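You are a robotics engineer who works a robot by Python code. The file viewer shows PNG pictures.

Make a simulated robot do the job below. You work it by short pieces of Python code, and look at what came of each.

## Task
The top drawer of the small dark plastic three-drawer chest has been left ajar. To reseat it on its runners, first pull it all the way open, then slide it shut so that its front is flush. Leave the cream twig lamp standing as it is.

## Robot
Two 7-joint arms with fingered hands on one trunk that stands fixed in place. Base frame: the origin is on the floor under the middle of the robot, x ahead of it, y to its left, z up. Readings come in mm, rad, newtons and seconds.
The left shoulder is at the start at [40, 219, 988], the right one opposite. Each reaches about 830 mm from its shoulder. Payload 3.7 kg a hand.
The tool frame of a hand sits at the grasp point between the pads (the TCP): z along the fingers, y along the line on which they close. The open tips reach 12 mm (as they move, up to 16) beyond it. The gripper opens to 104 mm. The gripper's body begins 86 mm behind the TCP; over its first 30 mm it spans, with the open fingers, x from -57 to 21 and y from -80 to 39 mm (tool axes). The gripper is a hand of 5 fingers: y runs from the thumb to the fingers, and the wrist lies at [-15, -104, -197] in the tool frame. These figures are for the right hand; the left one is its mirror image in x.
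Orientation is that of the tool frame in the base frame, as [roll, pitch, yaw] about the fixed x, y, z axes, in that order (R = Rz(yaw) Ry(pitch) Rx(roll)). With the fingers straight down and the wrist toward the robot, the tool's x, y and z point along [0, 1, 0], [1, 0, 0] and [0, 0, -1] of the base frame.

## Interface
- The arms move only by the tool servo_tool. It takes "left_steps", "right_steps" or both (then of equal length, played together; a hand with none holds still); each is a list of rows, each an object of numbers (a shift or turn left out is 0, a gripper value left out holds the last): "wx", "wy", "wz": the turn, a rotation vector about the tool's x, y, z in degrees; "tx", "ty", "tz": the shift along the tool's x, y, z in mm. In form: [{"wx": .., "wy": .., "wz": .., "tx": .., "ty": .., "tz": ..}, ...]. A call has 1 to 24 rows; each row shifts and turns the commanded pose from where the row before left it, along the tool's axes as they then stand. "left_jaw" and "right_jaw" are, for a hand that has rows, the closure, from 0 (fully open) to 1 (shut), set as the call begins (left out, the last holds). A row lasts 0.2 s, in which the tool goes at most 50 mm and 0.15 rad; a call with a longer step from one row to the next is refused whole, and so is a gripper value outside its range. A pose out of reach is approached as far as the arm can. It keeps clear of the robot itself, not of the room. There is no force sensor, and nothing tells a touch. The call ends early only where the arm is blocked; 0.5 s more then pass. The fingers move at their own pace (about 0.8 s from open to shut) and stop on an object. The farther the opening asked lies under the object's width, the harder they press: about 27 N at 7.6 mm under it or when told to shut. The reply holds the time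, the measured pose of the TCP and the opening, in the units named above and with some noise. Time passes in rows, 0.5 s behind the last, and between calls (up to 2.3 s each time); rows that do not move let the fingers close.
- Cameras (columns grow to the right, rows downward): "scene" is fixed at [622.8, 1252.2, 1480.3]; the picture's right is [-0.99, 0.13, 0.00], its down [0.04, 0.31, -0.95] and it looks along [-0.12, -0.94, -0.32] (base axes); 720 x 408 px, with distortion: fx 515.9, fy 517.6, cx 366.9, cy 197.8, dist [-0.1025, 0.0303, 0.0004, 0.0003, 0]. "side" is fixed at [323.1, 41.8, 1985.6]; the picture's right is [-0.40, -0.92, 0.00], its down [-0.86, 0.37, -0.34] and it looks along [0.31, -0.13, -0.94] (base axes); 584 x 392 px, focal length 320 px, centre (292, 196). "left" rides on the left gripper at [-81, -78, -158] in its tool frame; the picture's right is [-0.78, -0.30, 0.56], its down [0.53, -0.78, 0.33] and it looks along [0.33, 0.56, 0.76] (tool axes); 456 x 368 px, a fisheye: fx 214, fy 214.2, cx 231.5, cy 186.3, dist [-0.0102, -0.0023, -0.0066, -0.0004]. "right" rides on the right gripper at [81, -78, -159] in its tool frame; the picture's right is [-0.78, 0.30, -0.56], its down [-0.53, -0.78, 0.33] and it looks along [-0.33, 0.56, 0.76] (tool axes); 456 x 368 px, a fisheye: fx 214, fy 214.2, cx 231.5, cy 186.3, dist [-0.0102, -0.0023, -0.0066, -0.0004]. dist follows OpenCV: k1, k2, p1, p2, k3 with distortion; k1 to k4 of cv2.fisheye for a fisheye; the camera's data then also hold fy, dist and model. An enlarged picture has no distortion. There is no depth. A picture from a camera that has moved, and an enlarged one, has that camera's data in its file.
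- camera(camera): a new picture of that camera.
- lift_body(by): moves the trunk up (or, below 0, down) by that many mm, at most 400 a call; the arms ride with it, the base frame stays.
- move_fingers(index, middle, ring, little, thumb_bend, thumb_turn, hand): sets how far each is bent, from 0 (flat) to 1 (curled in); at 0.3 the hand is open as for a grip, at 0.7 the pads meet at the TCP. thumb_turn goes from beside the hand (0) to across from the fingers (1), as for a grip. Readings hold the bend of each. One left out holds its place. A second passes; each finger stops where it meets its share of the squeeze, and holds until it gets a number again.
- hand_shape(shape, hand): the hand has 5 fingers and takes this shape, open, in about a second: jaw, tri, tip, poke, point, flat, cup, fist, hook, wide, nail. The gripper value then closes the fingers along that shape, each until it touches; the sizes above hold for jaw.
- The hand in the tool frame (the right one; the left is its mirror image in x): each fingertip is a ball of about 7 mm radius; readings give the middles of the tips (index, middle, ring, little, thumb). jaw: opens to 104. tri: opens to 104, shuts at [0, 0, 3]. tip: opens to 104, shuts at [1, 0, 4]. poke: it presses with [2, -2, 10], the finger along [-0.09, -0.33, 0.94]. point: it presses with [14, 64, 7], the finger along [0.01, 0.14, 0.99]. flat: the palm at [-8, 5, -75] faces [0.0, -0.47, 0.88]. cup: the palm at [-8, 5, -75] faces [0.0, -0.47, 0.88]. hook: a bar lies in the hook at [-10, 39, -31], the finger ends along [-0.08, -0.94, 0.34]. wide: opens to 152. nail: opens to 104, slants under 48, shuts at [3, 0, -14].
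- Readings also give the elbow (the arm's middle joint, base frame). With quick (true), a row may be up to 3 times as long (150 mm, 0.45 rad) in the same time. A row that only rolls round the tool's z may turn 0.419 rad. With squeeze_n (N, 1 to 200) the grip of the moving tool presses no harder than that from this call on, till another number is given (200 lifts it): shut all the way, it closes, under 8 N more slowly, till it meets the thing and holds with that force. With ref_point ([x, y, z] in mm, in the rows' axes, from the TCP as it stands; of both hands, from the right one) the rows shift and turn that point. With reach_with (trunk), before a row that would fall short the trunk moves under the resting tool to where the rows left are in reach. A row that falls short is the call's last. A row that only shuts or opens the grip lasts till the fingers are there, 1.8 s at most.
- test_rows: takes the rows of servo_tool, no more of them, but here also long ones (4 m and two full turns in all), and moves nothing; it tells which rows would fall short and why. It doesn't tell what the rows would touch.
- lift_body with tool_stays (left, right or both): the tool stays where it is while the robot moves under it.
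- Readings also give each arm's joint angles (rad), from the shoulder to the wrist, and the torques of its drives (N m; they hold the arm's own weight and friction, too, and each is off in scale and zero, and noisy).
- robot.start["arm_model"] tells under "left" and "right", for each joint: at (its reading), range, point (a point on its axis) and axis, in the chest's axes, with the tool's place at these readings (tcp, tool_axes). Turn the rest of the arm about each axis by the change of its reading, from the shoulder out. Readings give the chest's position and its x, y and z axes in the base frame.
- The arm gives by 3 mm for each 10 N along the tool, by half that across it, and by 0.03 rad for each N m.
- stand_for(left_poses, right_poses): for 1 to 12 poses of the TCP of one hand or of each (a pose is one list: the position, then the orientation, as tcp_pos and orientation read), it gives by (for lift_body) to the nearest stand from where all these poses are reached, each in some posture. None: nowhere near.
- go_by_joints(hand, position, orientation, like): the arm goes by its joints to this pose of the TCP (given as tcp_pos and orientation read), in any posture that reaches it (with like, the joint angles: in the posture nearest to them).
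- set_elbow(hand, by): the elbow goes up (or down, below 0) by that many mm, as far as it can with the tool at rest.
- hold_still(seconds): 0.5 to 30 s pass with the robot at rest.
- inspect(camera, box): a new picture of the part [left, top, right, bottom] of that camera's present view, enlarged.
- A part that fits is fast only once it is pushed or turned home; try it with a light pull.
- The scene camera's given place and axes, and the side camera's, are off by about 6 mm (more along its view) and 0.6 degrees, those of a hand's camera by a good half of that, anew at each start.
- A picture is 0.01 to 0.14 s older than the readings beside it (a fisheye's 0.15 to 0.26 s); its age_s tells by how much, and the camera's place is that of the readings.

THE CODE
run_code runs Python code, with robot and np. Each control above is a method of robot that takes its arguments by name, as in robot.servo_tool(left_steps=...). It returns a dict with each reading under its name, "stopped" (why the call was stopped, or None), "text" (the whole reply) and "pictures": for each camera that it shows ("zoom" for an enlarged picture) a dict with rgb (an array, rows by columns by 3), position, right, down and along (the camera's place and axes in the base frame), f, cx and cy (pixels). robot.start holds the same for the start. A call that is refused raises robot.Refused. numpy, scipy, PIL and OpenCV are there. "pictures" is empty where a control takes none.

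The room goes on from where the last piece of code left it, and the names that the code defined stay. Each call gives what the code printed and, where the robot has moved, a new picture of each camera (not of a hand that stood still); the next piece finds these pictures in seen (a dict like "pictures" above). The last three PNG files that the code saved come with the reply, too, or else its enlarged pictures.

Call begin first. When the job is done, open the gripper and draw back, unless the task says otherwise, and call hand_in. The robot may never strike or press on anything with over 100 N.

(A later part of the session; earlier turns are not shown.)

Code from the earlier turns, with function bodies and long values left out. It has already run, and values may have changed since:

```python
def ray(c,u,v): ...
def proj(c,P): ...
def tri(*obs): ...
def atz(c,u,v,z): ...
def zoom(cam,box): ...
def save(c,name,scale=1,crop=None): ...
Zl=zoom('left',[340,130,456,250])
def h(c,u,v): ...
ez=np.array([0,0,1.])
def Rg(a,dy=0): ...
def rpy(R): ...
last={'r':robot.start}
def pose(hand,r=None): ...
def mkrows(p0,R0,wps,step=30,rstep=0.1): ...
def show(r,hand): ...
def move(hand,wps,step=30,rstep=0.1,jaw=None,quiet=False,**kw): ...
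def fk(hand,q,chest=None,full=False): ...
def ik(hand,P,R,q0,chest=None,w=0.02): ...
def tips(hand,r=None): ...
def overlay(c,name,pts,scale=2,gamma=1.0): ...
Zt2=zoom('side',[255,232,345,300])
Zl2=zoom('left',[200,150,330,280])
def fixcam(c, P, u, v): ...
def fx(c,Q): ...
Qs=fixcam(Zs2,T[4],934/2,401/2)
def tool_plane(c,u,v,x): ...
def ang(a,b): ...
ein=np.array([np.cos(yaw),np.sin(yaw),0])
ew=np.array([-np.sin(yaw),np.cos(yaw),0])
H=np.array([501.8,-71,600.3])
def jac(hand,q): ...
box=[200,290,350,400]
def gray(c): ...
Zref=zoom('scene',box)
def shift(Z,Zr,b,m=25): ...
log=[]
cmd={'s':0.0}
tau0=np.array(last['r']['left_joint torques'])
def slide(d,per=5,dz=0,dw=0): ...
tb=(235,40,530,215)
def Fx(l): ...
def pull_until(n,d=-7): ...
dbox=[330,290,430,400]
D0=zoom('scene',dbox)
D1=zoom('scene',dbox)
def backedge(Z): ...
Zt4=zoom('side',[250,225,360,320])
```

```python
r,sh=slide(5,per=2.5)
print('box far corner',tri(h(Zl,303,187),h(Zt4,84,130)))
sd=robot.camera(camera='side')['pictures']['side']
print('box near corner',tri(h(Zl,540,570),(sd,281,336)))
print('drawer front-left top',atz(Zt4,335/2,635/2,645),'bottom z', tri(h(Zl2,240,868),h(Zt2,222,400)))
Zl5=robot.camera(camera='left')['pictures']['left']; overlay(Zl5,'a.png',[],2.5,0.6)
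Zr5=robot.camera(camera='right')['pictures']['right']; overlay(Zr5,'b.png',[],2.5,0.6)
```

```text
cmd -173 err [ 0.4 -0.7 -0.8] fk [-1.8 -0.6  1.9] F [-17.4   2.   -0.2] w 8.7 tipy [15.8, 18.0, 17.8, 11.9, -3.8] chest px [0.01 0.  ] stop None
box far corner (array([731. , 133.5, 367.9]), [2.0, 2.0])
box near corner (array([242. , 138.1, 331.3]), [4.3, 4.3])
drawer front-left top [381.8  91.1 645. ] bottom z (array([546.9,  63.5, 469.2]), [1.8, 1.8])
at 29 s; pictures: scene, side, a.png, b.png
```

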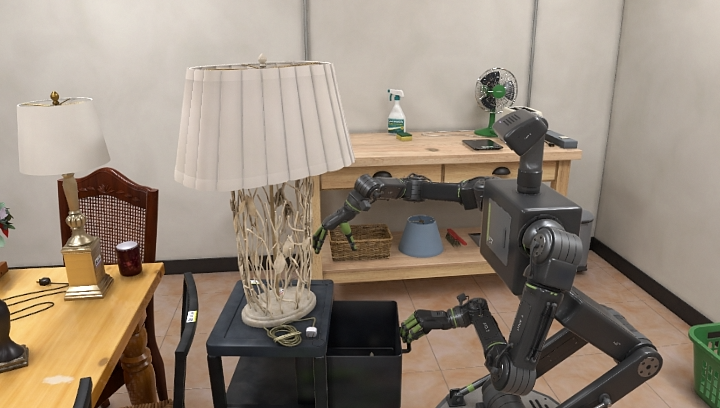

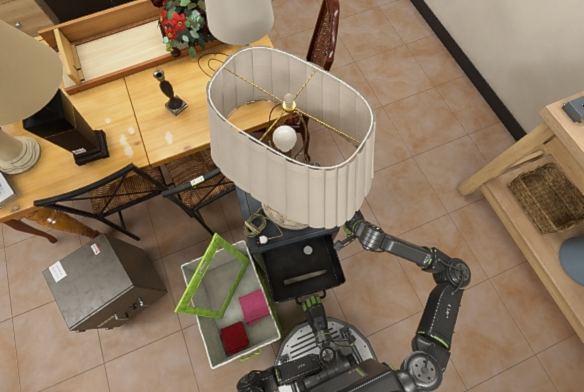

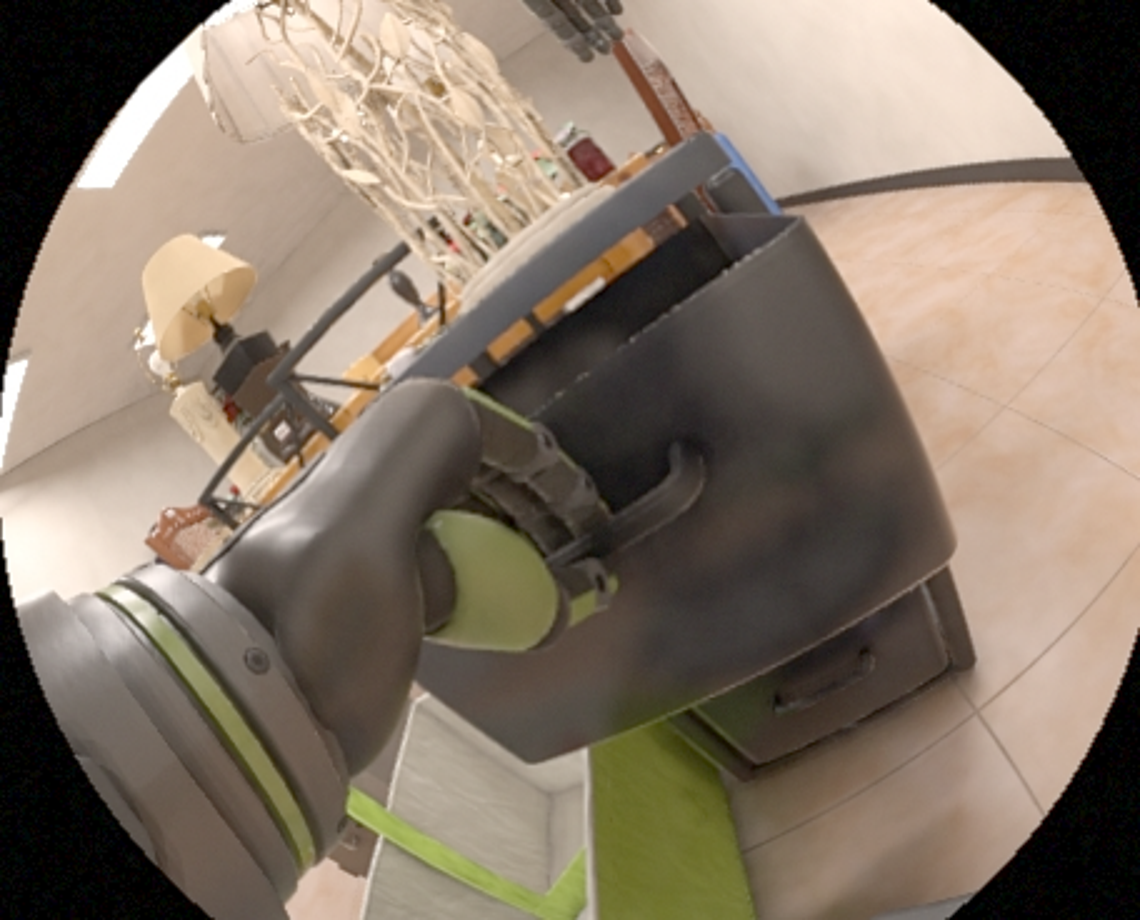

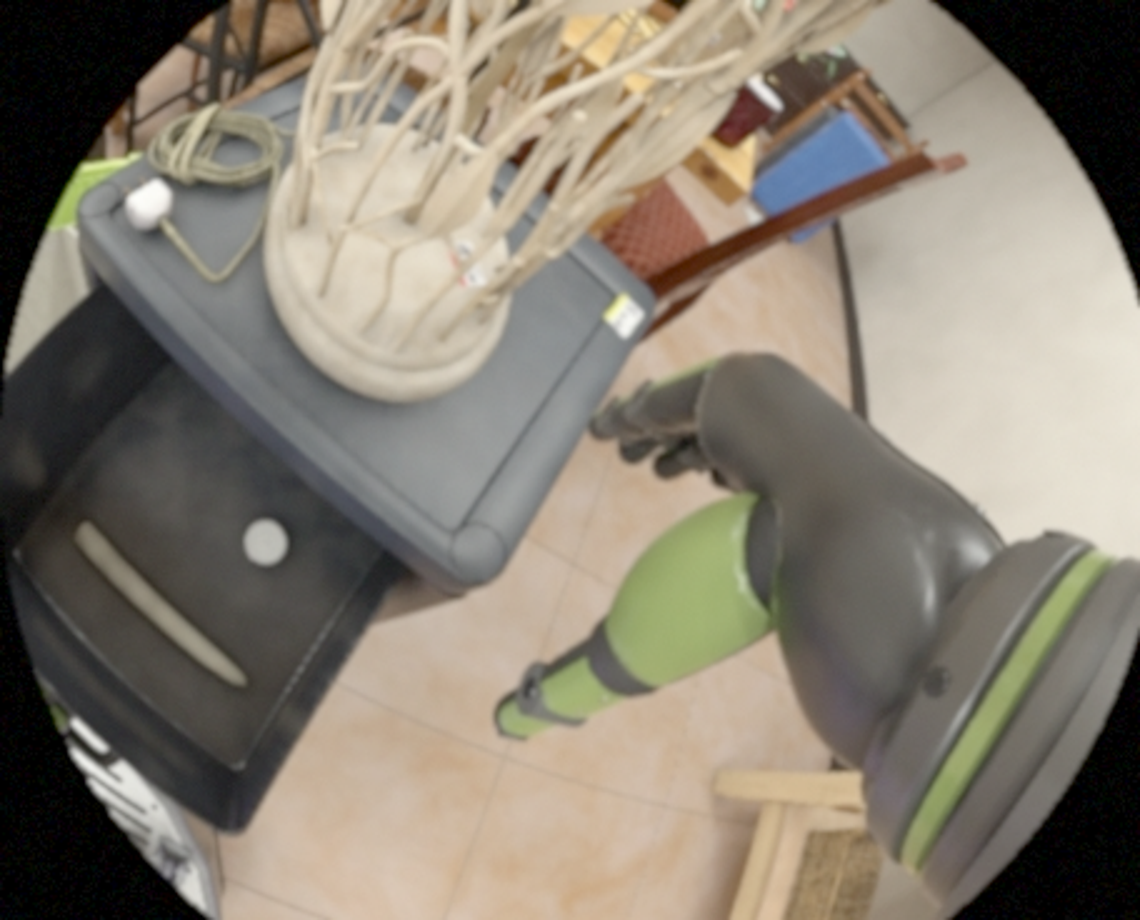

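```python
r,sh=slide(9,per=2.5)
for i in range(7):
    r,sh=slide(25,per=4)
    if r['stopped'] or np.abs(sh).max()>0.5 or abs(log[-1]['e'][0]-cmd['s'])>5: break
Zs5=fx(zoom('scene',[300,290,400,370]),Qs); overlay(Zs5,'a.png',[],2,0.7)
```

```text
cmd -164 err [-3.3  0.2 -0.8] fk [-5.3  0.3  2.2] F [-8.6  0.2 -0.3] w 8.7 tipy [13.4, 14.0, 16.2, 11.9, -6.1] chest px [0.01 0.  ] stop None
cmd -139 err [-3.5  0.5 -0.2] fk [-5.3 -0.4  2.9] F [-5.5  2.3  0.4] w 9.3 tipy [13.8, 14.0, 16.2, 11.9, -6.1] chest px [0.01 0.  ] stop None
cmd -114 err [-3.   0.6 -0.6] fk [-3.6 -0.3  1. ] F [-3.6  4.1  0.9] w 9.4 tipy [13.8, 14.0, 16.2, 11.9, -6.2] chest px [0.01 0.  ] stop None
cmd -89 err [-2.3  0.2  0.8] fk [-4.   0.5  1.8] F [-2.   0.2 -1.1] w 8.5 tipy [13.8, 14.0, 15.1, 11.9, -6.1] chest px [0. 0.] stop None
cmd -64 err [-4.3  0.3  0. ] fk [-5.   1.2  1.9] F [ 0.7 -2.  -2.3] w 8.5 tipy [13.8, 14.0, 15.1, 11.9, -6.1] chest px [0. 0.] stop None
cmd -39 err [-3.9 -0.1  0.1] fk [-4.9  0.4  1.9] F [ 1.7  2.3 -0.3] w 8.4 tipy [13.8, 14.0, 15.1, 11.9, -6.1] chest px [0. 0.] stop None
cmd -14 err [-3.4 -0.3 -0.7] fk [-4.2  0.6  2.4] F [0.3 2.4 3.9] w 8.4 tipy [13.8, 14.0, 15.1, 11.9, -6.1] chest px [0. 0.] stop None
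cmd 11 err [-3.5  0.7  0.5] fk [-5.3  0.6  2.8] F [ 7.  -1.8  1.1] w 7.6 tipy [12.9, 14.2, 15.8, 11.9, -6.1] chest px [0. 0.] stop None
at 43 s; pictures: scene, left, side, a.png
```

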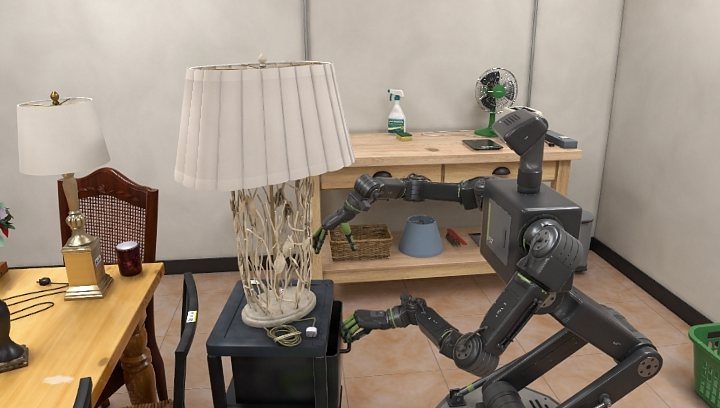

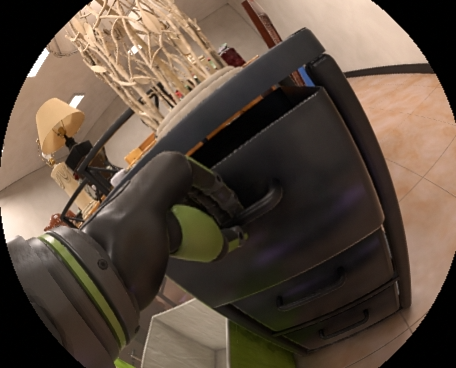

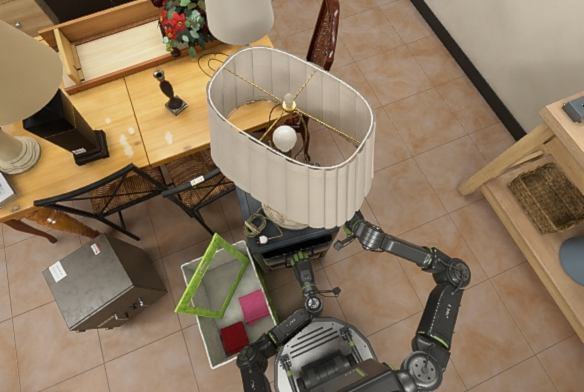

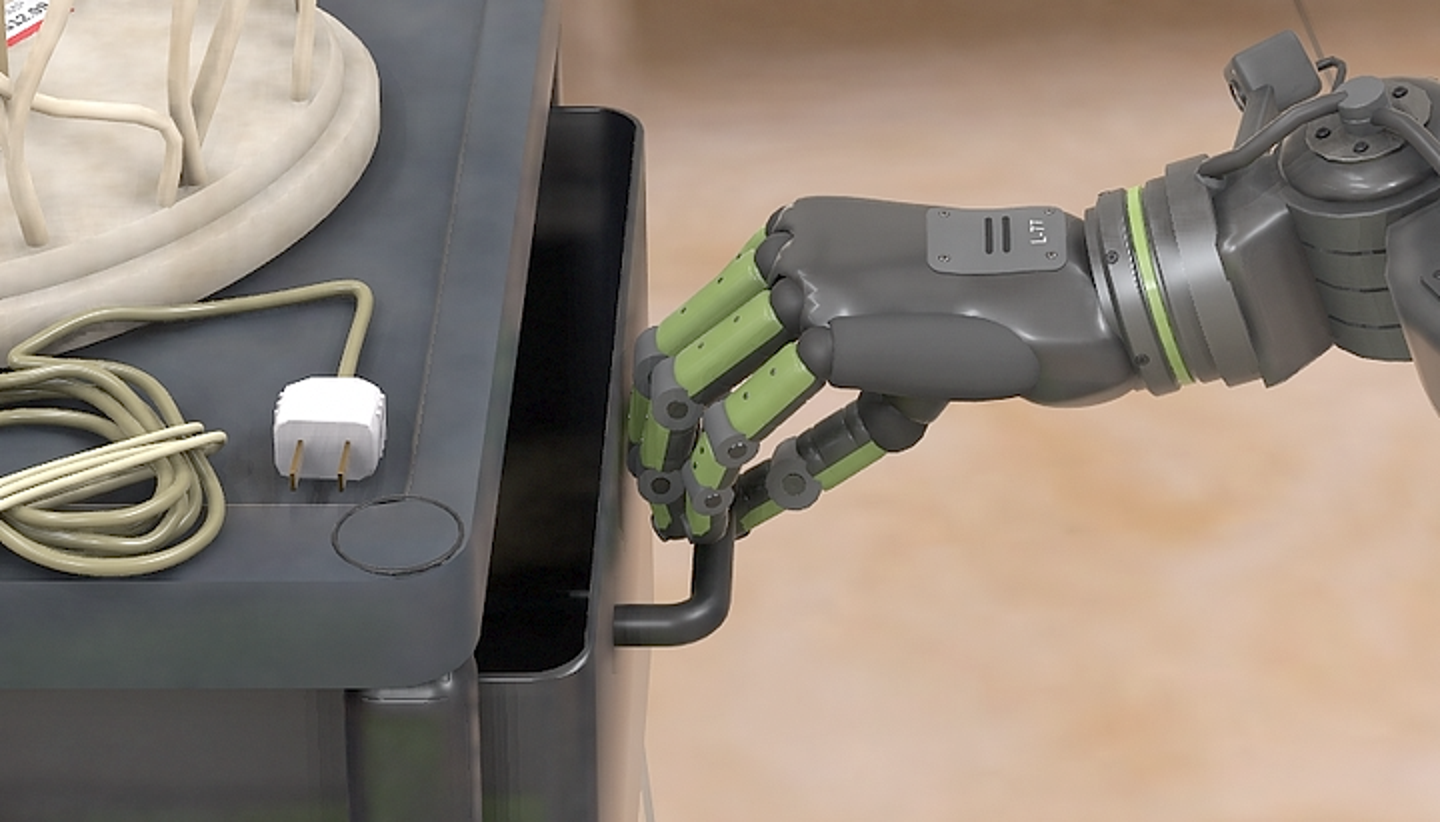

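```python
def baredge(Z):
    g=gray(Z)[292:298,260:420].mean(0); thr=95
    i=np.where(g<thr)[0].max(); return 260+i+(thr-g[i])/(g[i+1]-g[i])
prev=baredge(Zs5); print(prev)
for i in range(14):
    base=np.mean([Fx(l) for l in log[-2:]])
    r,sh=slide(4,per=2)
    Z=zoom('scene',[300,290,400,370]); e=baredge(Z); print('    bar px %.2f moved %.2f mm'%(e,(prev-e)/1.73))
    d=(prev-e)/1.73; prev=e
    if r['stopped'] or np.abs(sh).max()>0.5 or d<1.5 or Fx(log[-1])>20: break
overlay(Z,'a.png',[],2,0.7)
```

```text
365.1843575388193
cmd 15 err [-4.4 -0.3  0.1] fk [-5.  -0.   3.6] F [6.2 0.2 1.8] w 7.6 tipy [12.9, 14.2, 15.8, 11.9, -6.1] chest px [0. 0.] stop None
    bar px 357.62 moved 4.37 mm
cmd 19 err [-4.5 -0.3  0.5] fk [-4.6  1.3  3.2] F [7.8 0.2 1.9] w 7.6 tipy [12.9, 14.2, 15.8, 11.9, -6.1] chest px [0. 0.] stop None
    bar px 350.25 moved 4.26 mm
cmd 23 err [-5.2  0.1 -1.5] fk [-4.8  1.7  3. ] F [6.3 1.8 2.2] w 7.6 tipy [12.9, 14.2, 15.8, 11.9, -6.1] chest px [0. 0.] stop None
    bar px 344.28 moved 3.45 mm
cmd 27 err [-4.3  0.8 -0.6] fk [-5.5  0.4  3. ] F [ 6.6 -0.3  2.2] w 7.9 tipy [13.1, 14.2, 15.8, 11.9, -6.1] chest px [0. 0.] stop None
    bar px 337.76 moved 3.77 mm
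cmd 31 err [-3.8  0.3  1. ] fk [-4.5  1.7  3.5] F [6.  0.9 2.2] w 7.9 tipy [13.1, 14.2, 15.8, 11.9, -6.1] chest px [0. 0.] stop None
    bar px 330.34 moved 4.29 mm
cmd 35 err [-4.2  1.  -0.3] fk [-5.6  0.8  2.7] F [6.3 0.4 2.7] w 7.9 tipy [13.6, 13.6, 16.2, 11.9, -6.1] chest px [0. 0.] stop None
    bar px 324.06 moved 3.63 mm
cmd 39 err [-4.3 -0.3  0. ] fk [-5.2  0.9  2.4] F [ 6.1 -0.6  3.1] w 7.9 tipy [13.6, 13.6, 16.2, 11.9, -6.1] chest px [0. 0.] stop None
    bar px 315.86 moved 4.74 mm
cmd 43 err [-5.5  0.9  0.5] fk [-5.3  1.   2.2] F [ 9.2 -1.9  0.3] w 7.9 tipy [13.6, 13.6, 16.2, 11.9, -6.1] chest px [0. 0.] stop None
    bar px 309.48 moved 3.69 mm
cmd 47 err [-7.4 -0.4  0.5] fk [-7.   1.1  3. ] F [12.  -3.7  1.7] w 8.1 tipy [13.1, 13.6, 14.9, 11.9, -6.1] chest px [0. 0.] stop None
    bar px 306.37 moved 1.80 mm
cmd 51 err [-10.4   0.2  -0.5] fk [-10.9  -0.6   2.5] F [19.7 -2.8 -0. ] w 7.6 tipy [13.6, 12.9, 15.4, 11.9, -7.1] chest px [-0.  0.] stop None
    bar px 306.36 moved 0.01 mm
at 50 s; pictures: scene, left, side, a.png
```

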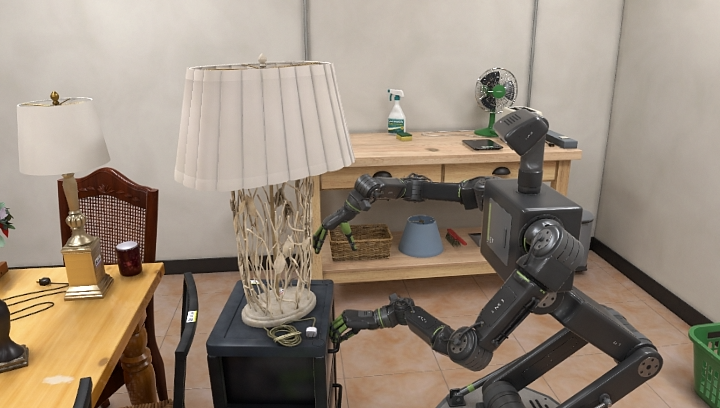

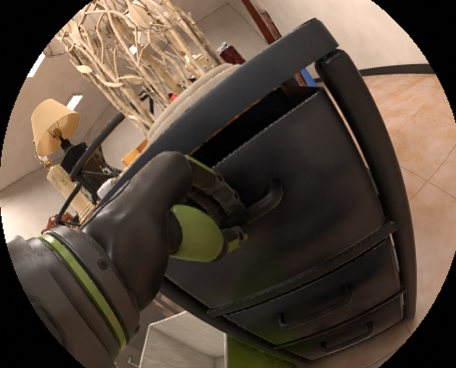

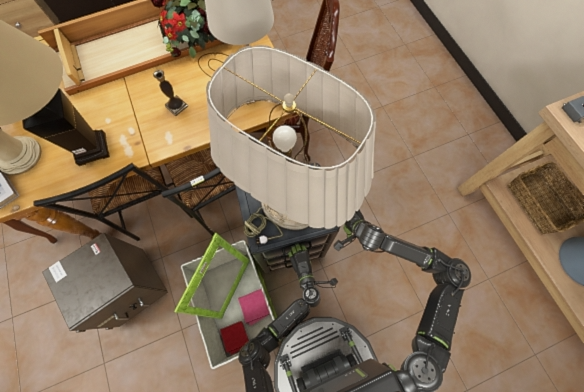

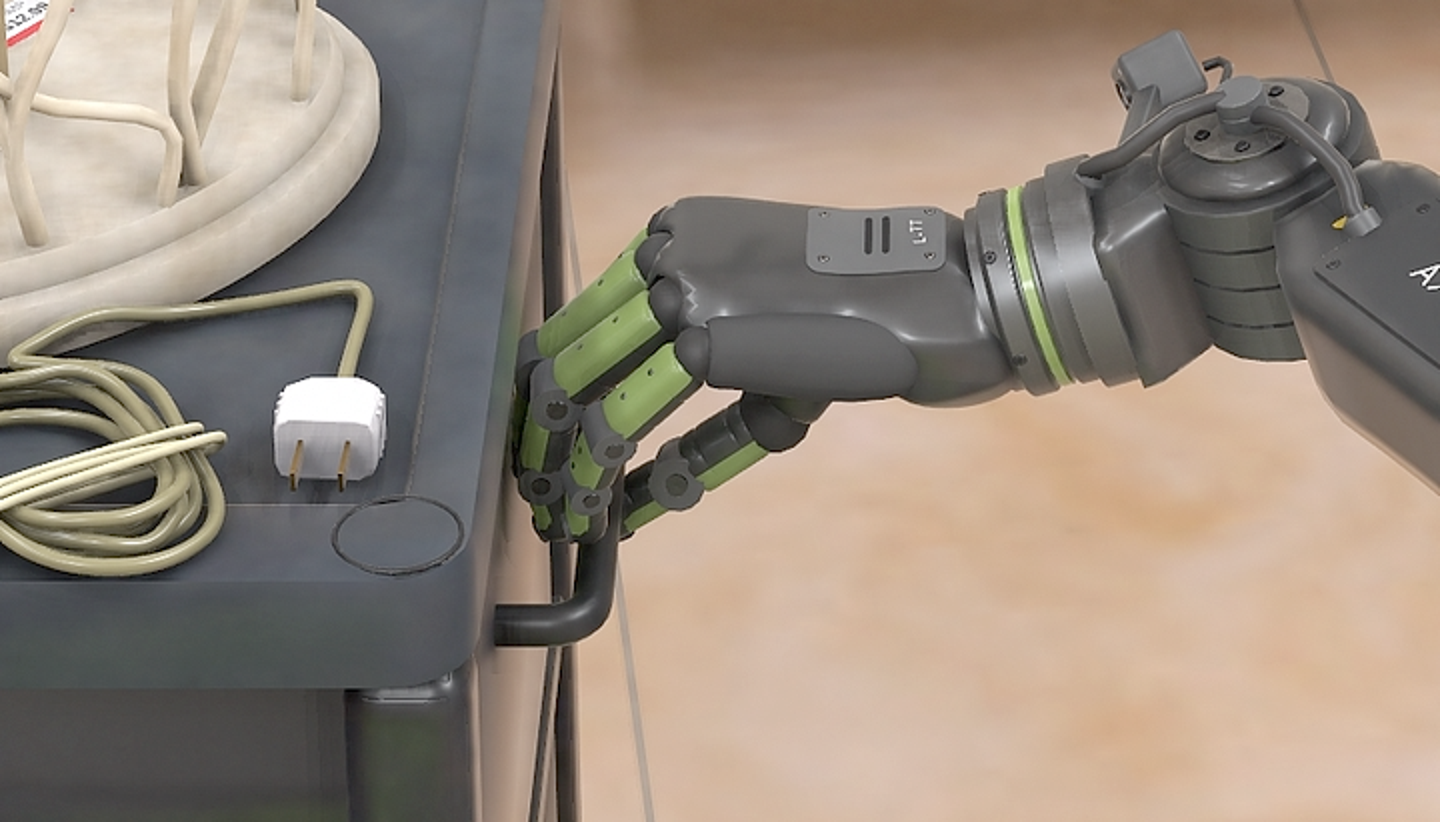

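```python
def chk(tag):
    Z=zoom('scene',[300,290,400,370]); T=tips('left')
    print('   ',tag,'bar px %.2f'%baredge(Z),((T-H)@np.array([ein,ew,ez]).T)[[0,1,2,4]][:,[0,2]].round(1).tolist()); return Z
slide(-4,per=2); chk('eased')
r=robot.servo_tool(left_steps=[{}]*4,left_jaw=0.81); last['r']=r; chk('opened')
slide(-5,per=2); chk('back')
r=robot.servo_tool(left_steps=[{}]*3,left_jaw=0.76); last['r']=r; chk('opened more')
slide(-2,per=2); Z=chk('back')
overlay(Z,'a.png',[],2,0.7)
Zl6=zoom('left',[200,150,330,280]); overlay(Zl6,'b.png',[],2,0.6)
```

```text
cmd 47 err [-5.9  0.5 -0.1] fk [-6.5  0.8  1.7] F [8.1 0.1 3.4] w 8.3 tipy [13.6, 14.9, 15.2, 11.9, -6.3] chest px [-0. -0.] stop None
    eased bar px 306.37 [[54.3, 0.1], [54.6, 1.8], [53.5, 3.8], [37.9, -11.3]]
    opened bar px 306.39 [[54.5, 4.2], [54.3, 6.0], [53.0, 6.9], [32.4, -11.6]]
cmd 42 err [-6.3 -0.4  4.3] fk [-6.1  0.5  6.1] F [ 8.8 -1.3 -2.5] w 18.3 tipy [16.7, 20.9, 17.5, 18.3, -12.2] chest px [-0. -0.] stop None
    back bar px 306.38 [[51.5, 6.2], [55.0, 8.3], [49.6, 9.8], [27.7, -10.3]]
    opened more bar px 306.43 [[51.7, 7.1], [56.0, 11.5], [49.0, 12.0], [18.4, -13.6]]
cmd 40 err [-6.  -0.5  3.4] fk [-7.4  0.7  5.1] F [12.2  0.2 -1.5] w 28.6 tipy [20.4, 26.1, 20.2, 21.4, -19.8] chest px [-0. -0.] stop None
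    back bar px 306.42 [[52.9, 7.3], [57.3, 10.7], [49.6, 11.2], [19.0, -14.5]]
at 55 s; pictures: scene, left, side, a.png, b.png
```

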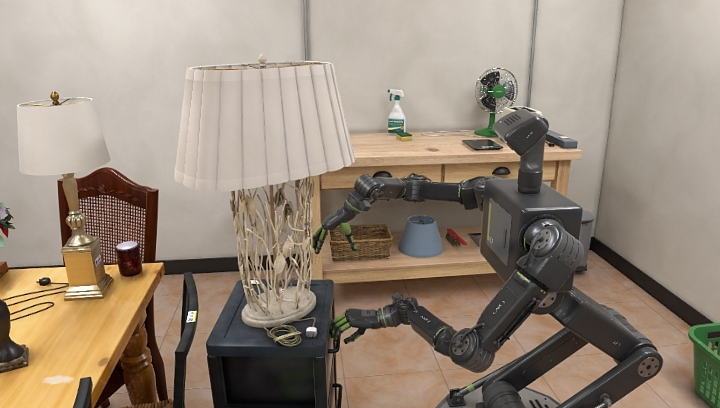

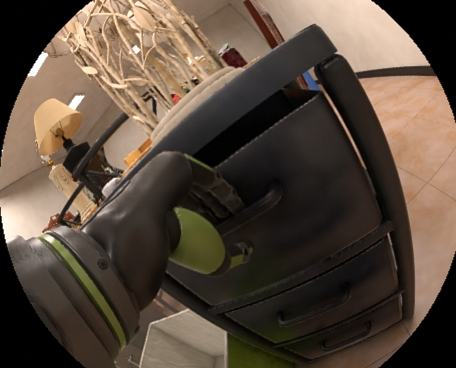

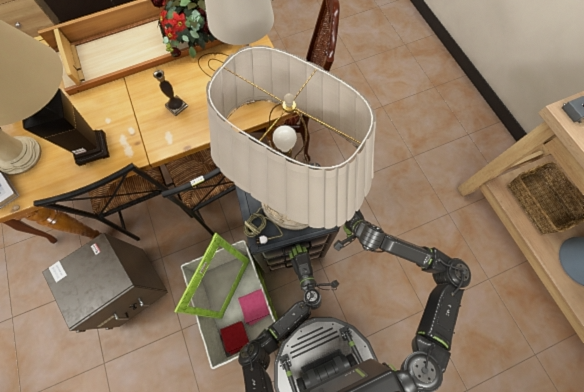

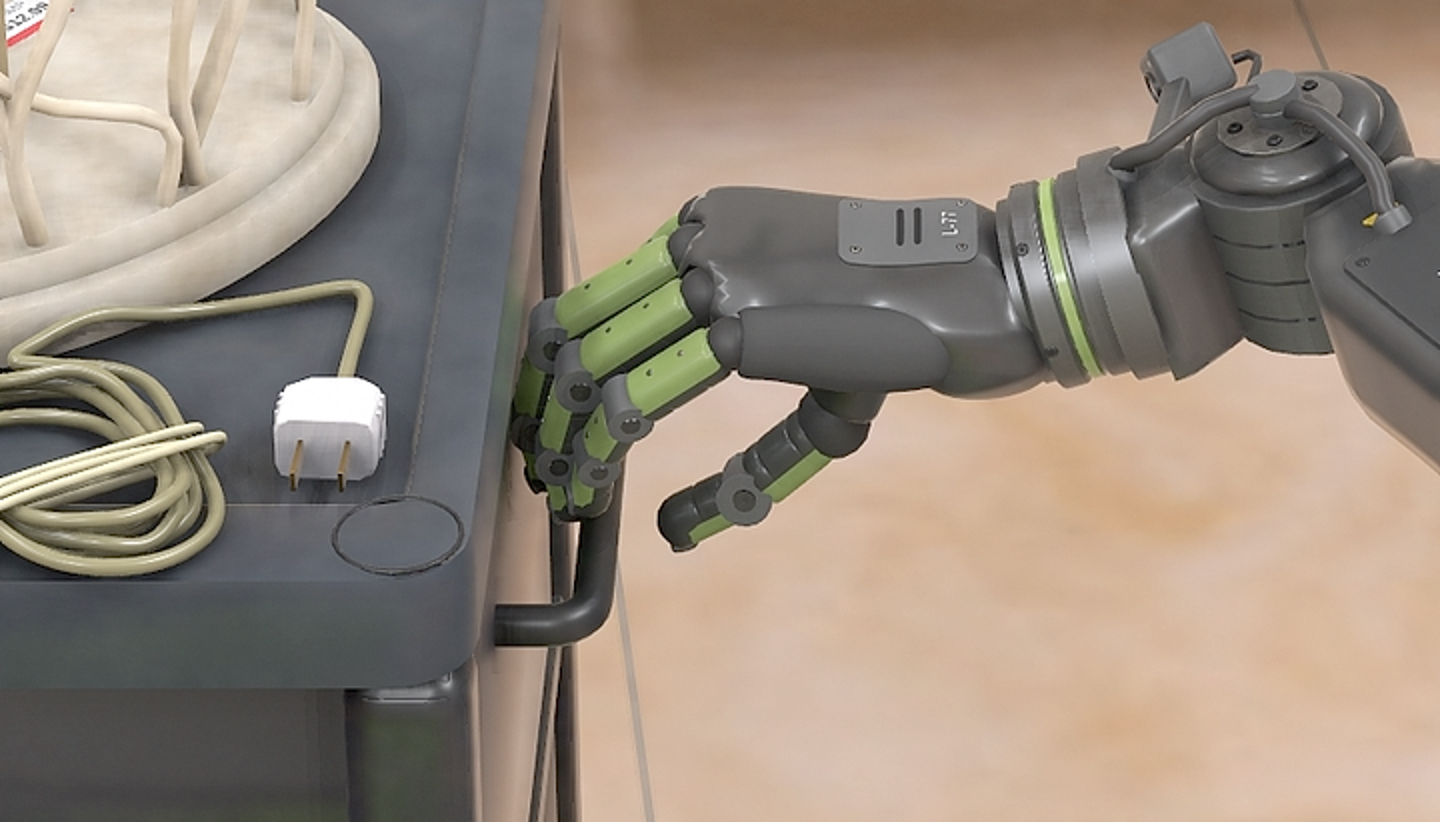

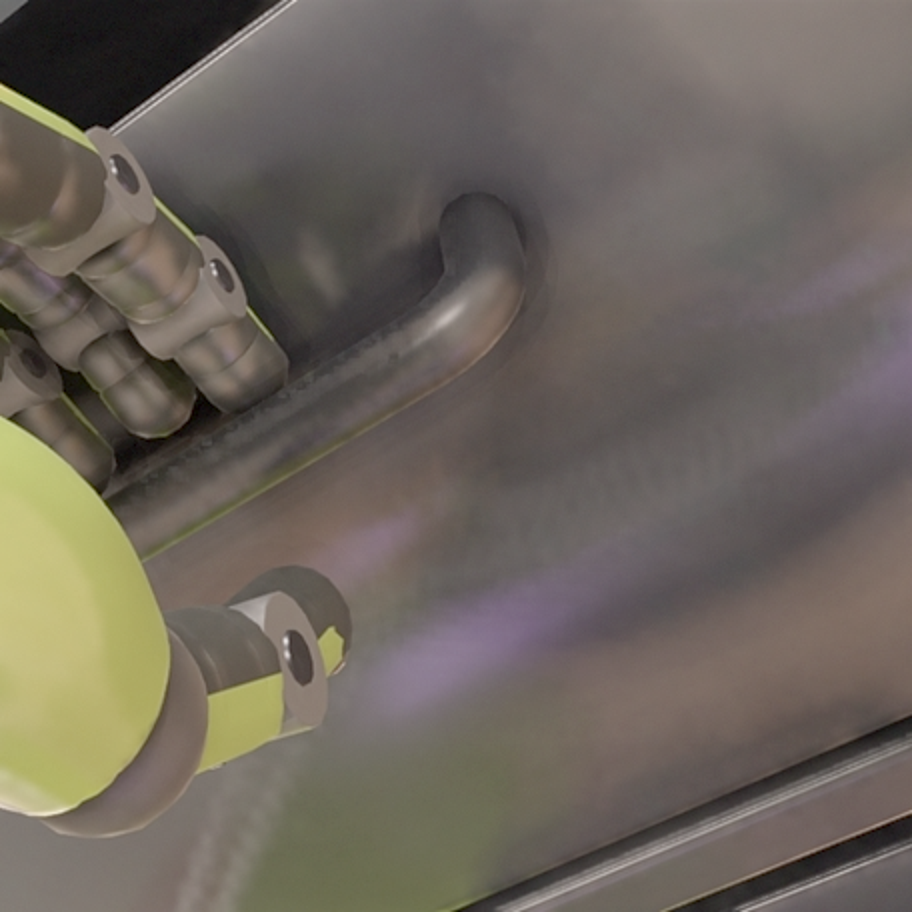

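```python
slide(-2,per=0.7,dz=7); chk('up')
slide(-4,per=1.4,dz=8); chk('up')
slide(-15,per=4,dz=9); Z=chk('out')
slide(-60,per=10,dz=30); Z=chk('clear')
overlay(Z,'a.png',[],2,0.7)
Zs7=zoom('scene',[280,320,380,408]); overlay(Zs7,'b.png',[],2,0.6)
Zt7=zoom('side',[250,225,345,285]); overlay(Zt7,'c.png',[],2,0.6)
```

```text
cmd 38 err [-6.9 -0.5  9.8] fk [-6.9  0.1 13.2] F [ 9.3 -0.1 -2.9] w 29.9 tipy [18.7, 28.4, 20.2, 21.4, -19.8] chest px [-0. -0.] stop None
    up bar px 306.39 [[48.6, 12.9], [56.3, 18.5], [46.8, 17.6], [16.1, -8.0]]
cmd 34 err [-5.4 -0.1 15. ] fk [-6.2 -1.  18.1] F [ 4.8 -1.2 -4.8] w 26.5 tipy [20.5, 20.8, 20.2, 21.4, -19.8] chest px [-0. -0.] stop None
    up bar px 306.38 [[47.6, 18.9], [48.0, 18.8], [44.3, 22.8], [13.5, -2.7]]
cmd 19 err [-5.6  1.2 26.4] fk [-6.5 -1.5 27.5] F [ 2.4  0.7 -3.3] w 26.5 tipy [20.5, 20.8, 20.2, 21.4, -19.8] chest px [-0. -0.] stop None
    out bar px 306.35 [[32.4, 30.3], [32.8, 30.2], [29.1, 34.2], [-1.7, 8.7]]
cmd -41 err [-5.6  1.6 54. ] fk [-7.  -0.1 56.4] F [ 2.2  0.2 -5.9] w 26.5 tipy [20.5, 20.8, 20.2, 21.4, -19.8] chest px [-0. -0.] stop None
    clear bar px 306.29 [[-27.6, 57.9], [-27.2, 57.8], [-30.9, 61.8], [-61.7, 36.3]]
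at 61 s; pictures: scene, left, side, a.png, b.png, c.png
```

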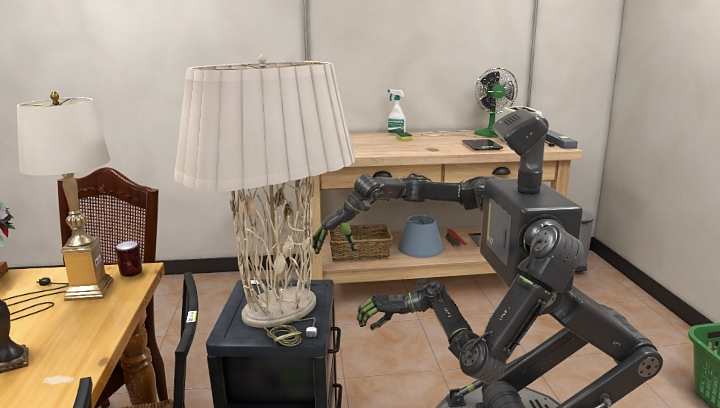

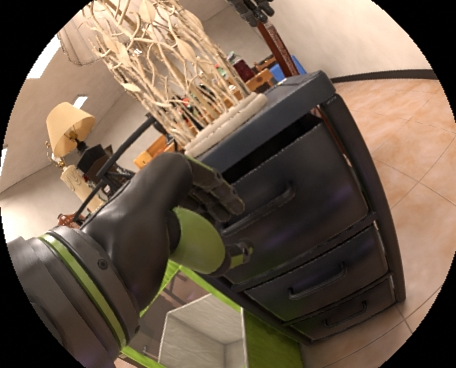

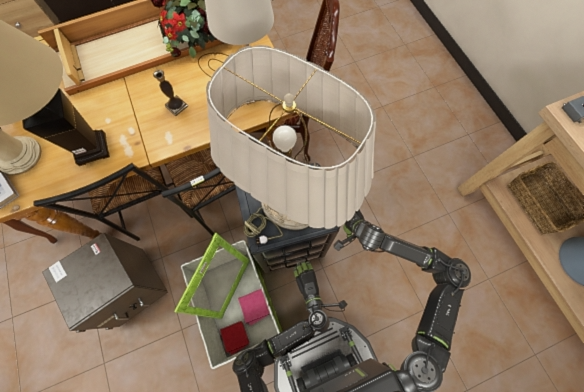

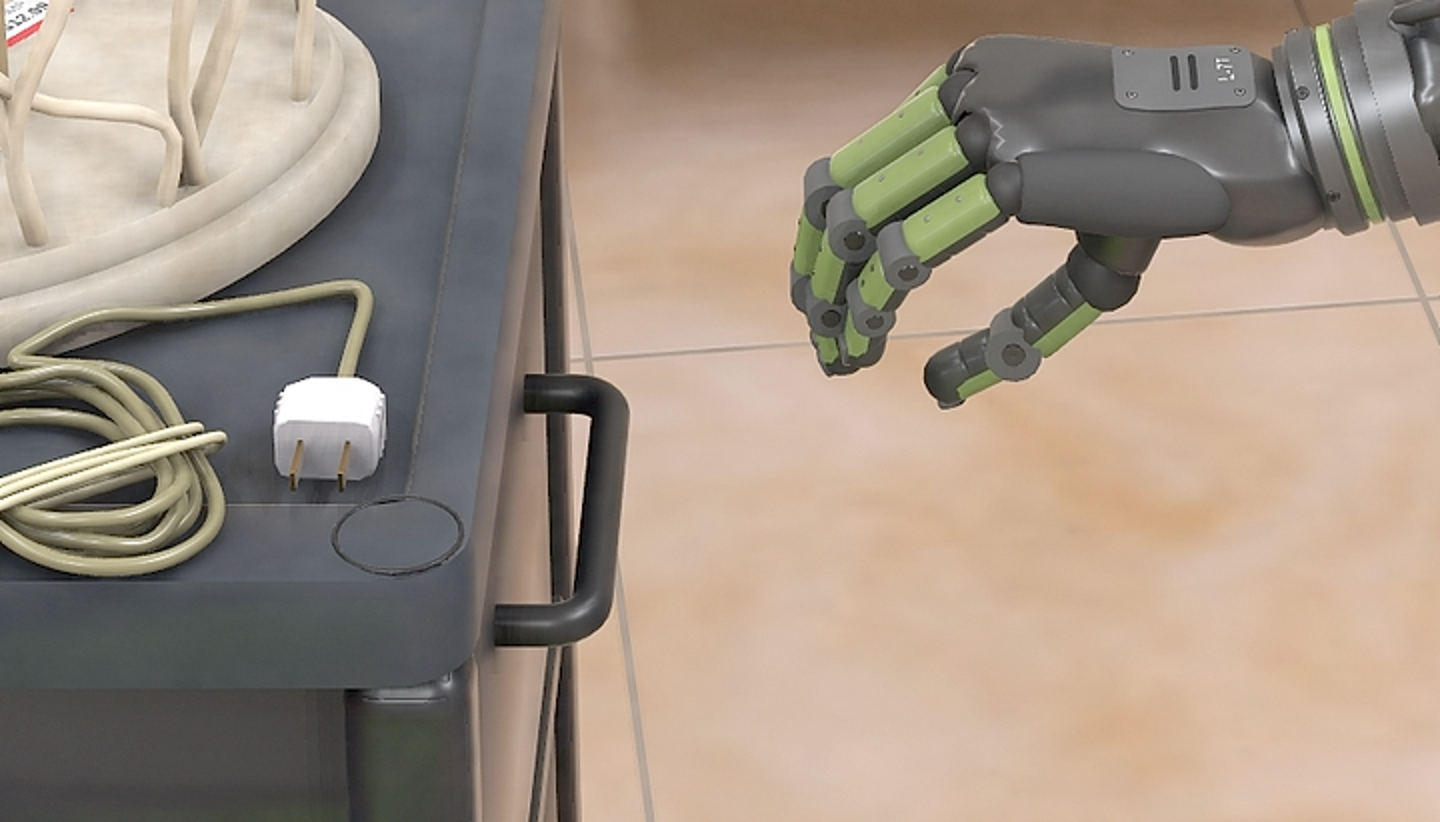

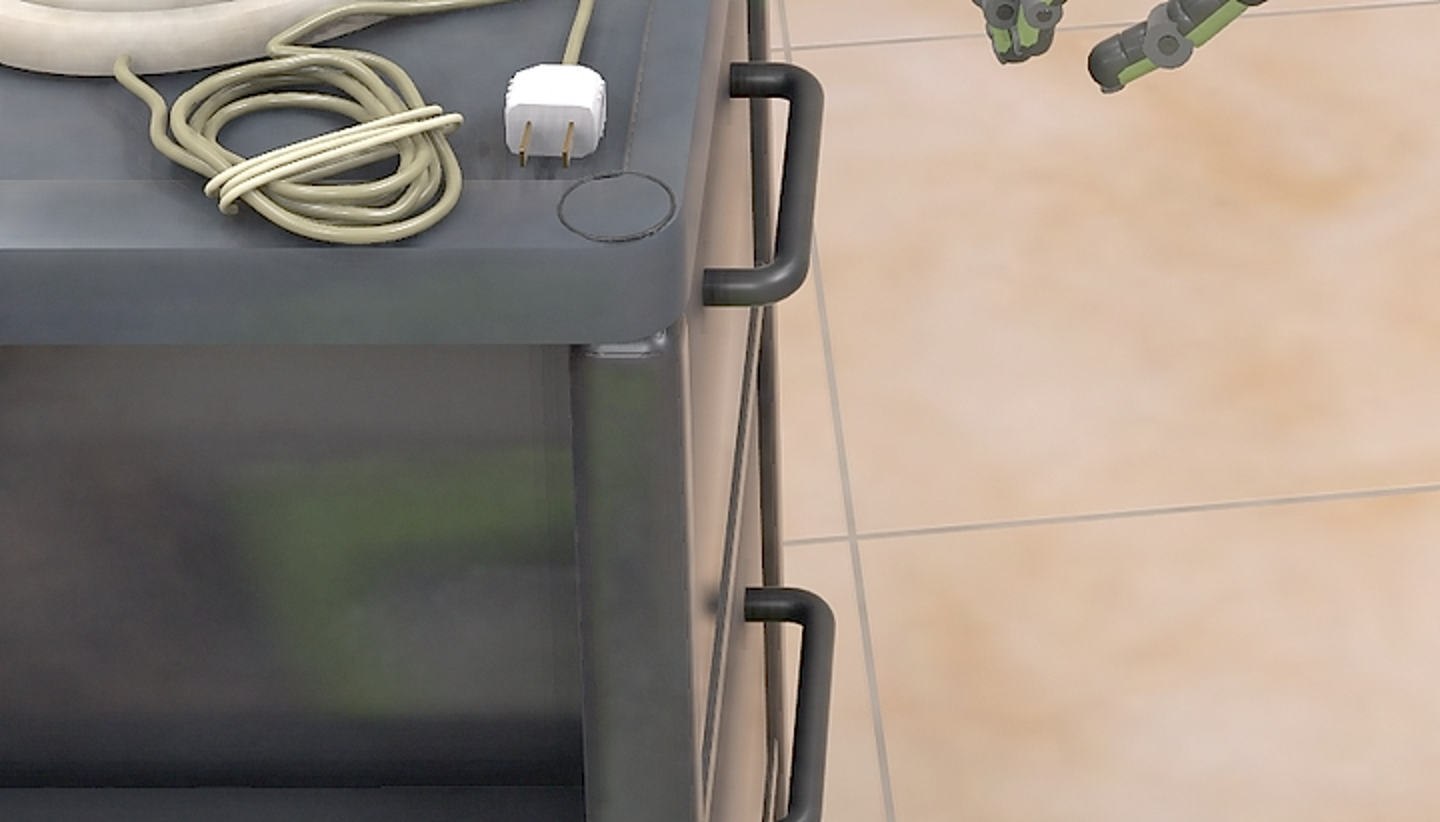

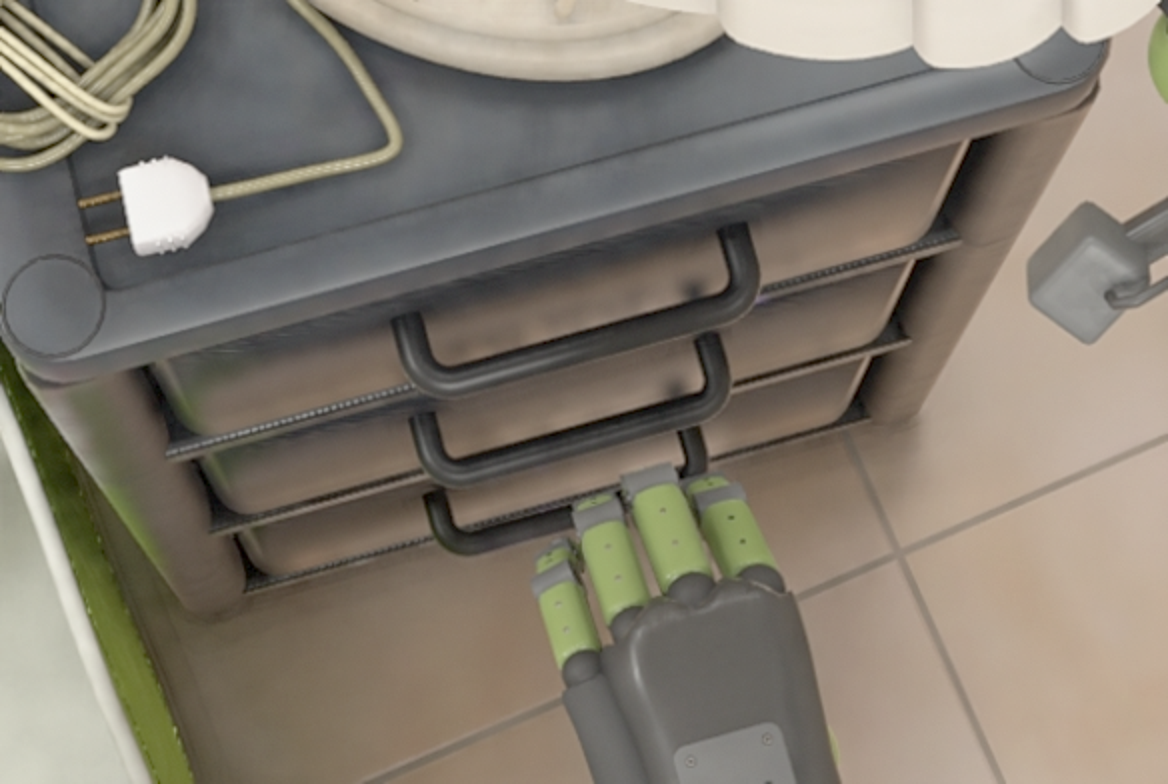

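```python
Zs7c=fx(Zs7,Qs); B=np.array([ein,ew,ez])
for n,o in (('top R root',(h(Zs7c,731,79),h(Zt7,733,226))),('mid R root',(h(Zs7c,746,604),h(Zt7,707,336)))):
    X,e=tri(*o); print(n,(B@(X-H)).round(1),e)
# same lateral plane for both
for n,uv in (('top',(731,79)),('mid',(746,604))):
    o,d=ray(Zs7c,uv[0]/2,uv[1]/2); X=o+d*(((H-59*ew)-o)@ew)/(d@ew); print(n,(B@(X-H)).round(1))
p,R=pose('left')
r=move('left',[(p-50*ein+30*ez+40*ew,None)],step=15)
r=move('left',[([400,90,740],Rg(70))],step=20,jaw=0.0,squeeze_n=200)
r=robot.hold_still(seconds=2); last['r']=r
Z=zoom('scene',[300,290,400,370]); print('bar px',baredge(Z))
now=robot.camera(camera='scene')['pictures']['scene']
print('shade shift px',shift(now,robot.start['pictures']['scene'],(170,50,360,195),m=8),'lamp base',shift(zoom('scene',box),Zref,tb))
Zt8=zoom('side',[250,225,345,285]); overlay(Zt8,'c.png',[],2,0.6)
```

```text
top R root [ 65.5 -64.3  -2.9] [1.5, 1.5]
mid R root [  65.   -64.6 -218.5] [1.9, 1.9]
top [ 66.5 -59.    0.8]
mid [  66.5  -59.  -213.7]
t 63.2 stopped None pos [409.6, -29.2, 680.7] ori [2.527, 0.002, 1.442] w 26.5 elbow [201.7, 298.9, 726.1]
   q [0.534, 0.319, -1.415, 2.096, -0.639, -1.517, 1.295] tau [9.2, -1.37, 4.18, 5.18, -1.06, 0.4, -0.09] chest [0.9, -2.6, 988.8]
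t 65.2 stopped None pos [401.4, 89.2, 740.2] ori [2.794, 0.003, 1.437] w 98.7 elbow [204.5, 399.4, 785.1]
   q [0.637, 0.653, -1.091, 2.47, 0.0, -1.635, 1.122] tau [9.98, 1.86, 4.19, 3.59, -0.94, 0.48, -0.1] chest [0.8, -0.6, 987.4]
bar px 306.2629310488701
shade shift px [0.   0.01] lamp base [-0. -0.]
at 67 s; pictures: scene, left, side, c.png
```

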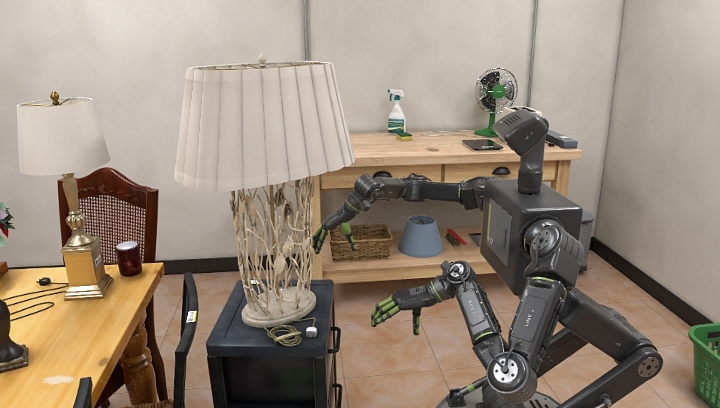

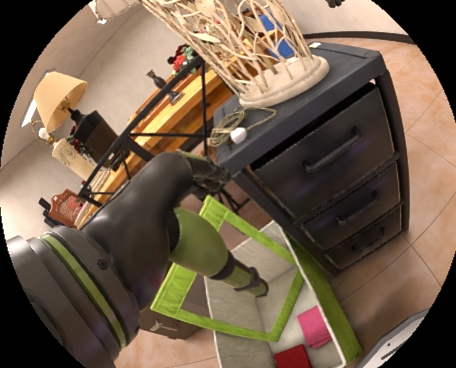

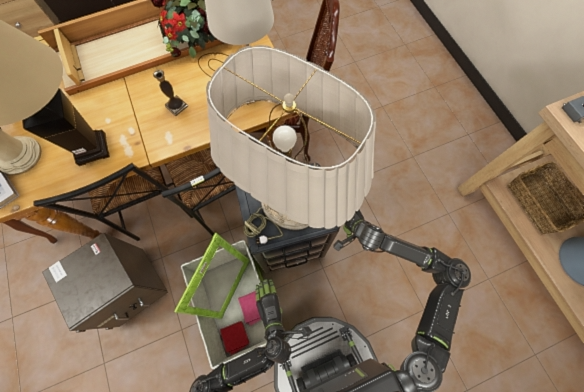

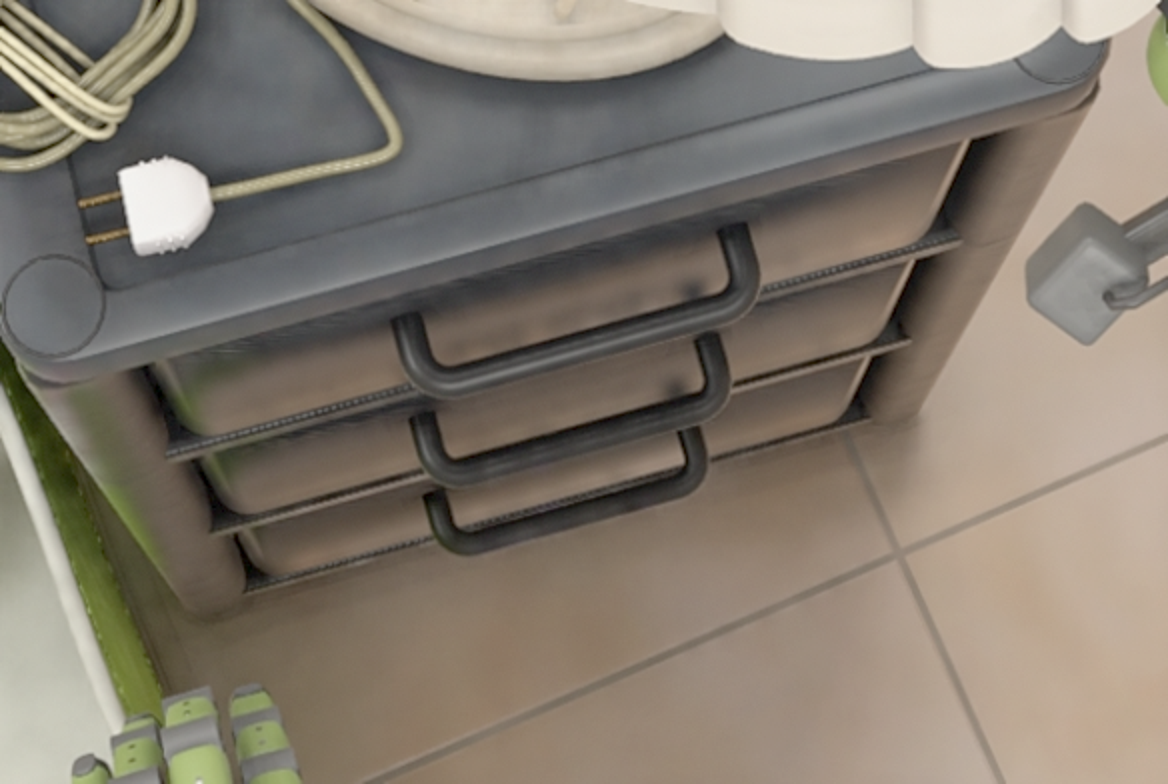

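Request:
hand_in()

```text
Handed in.
```

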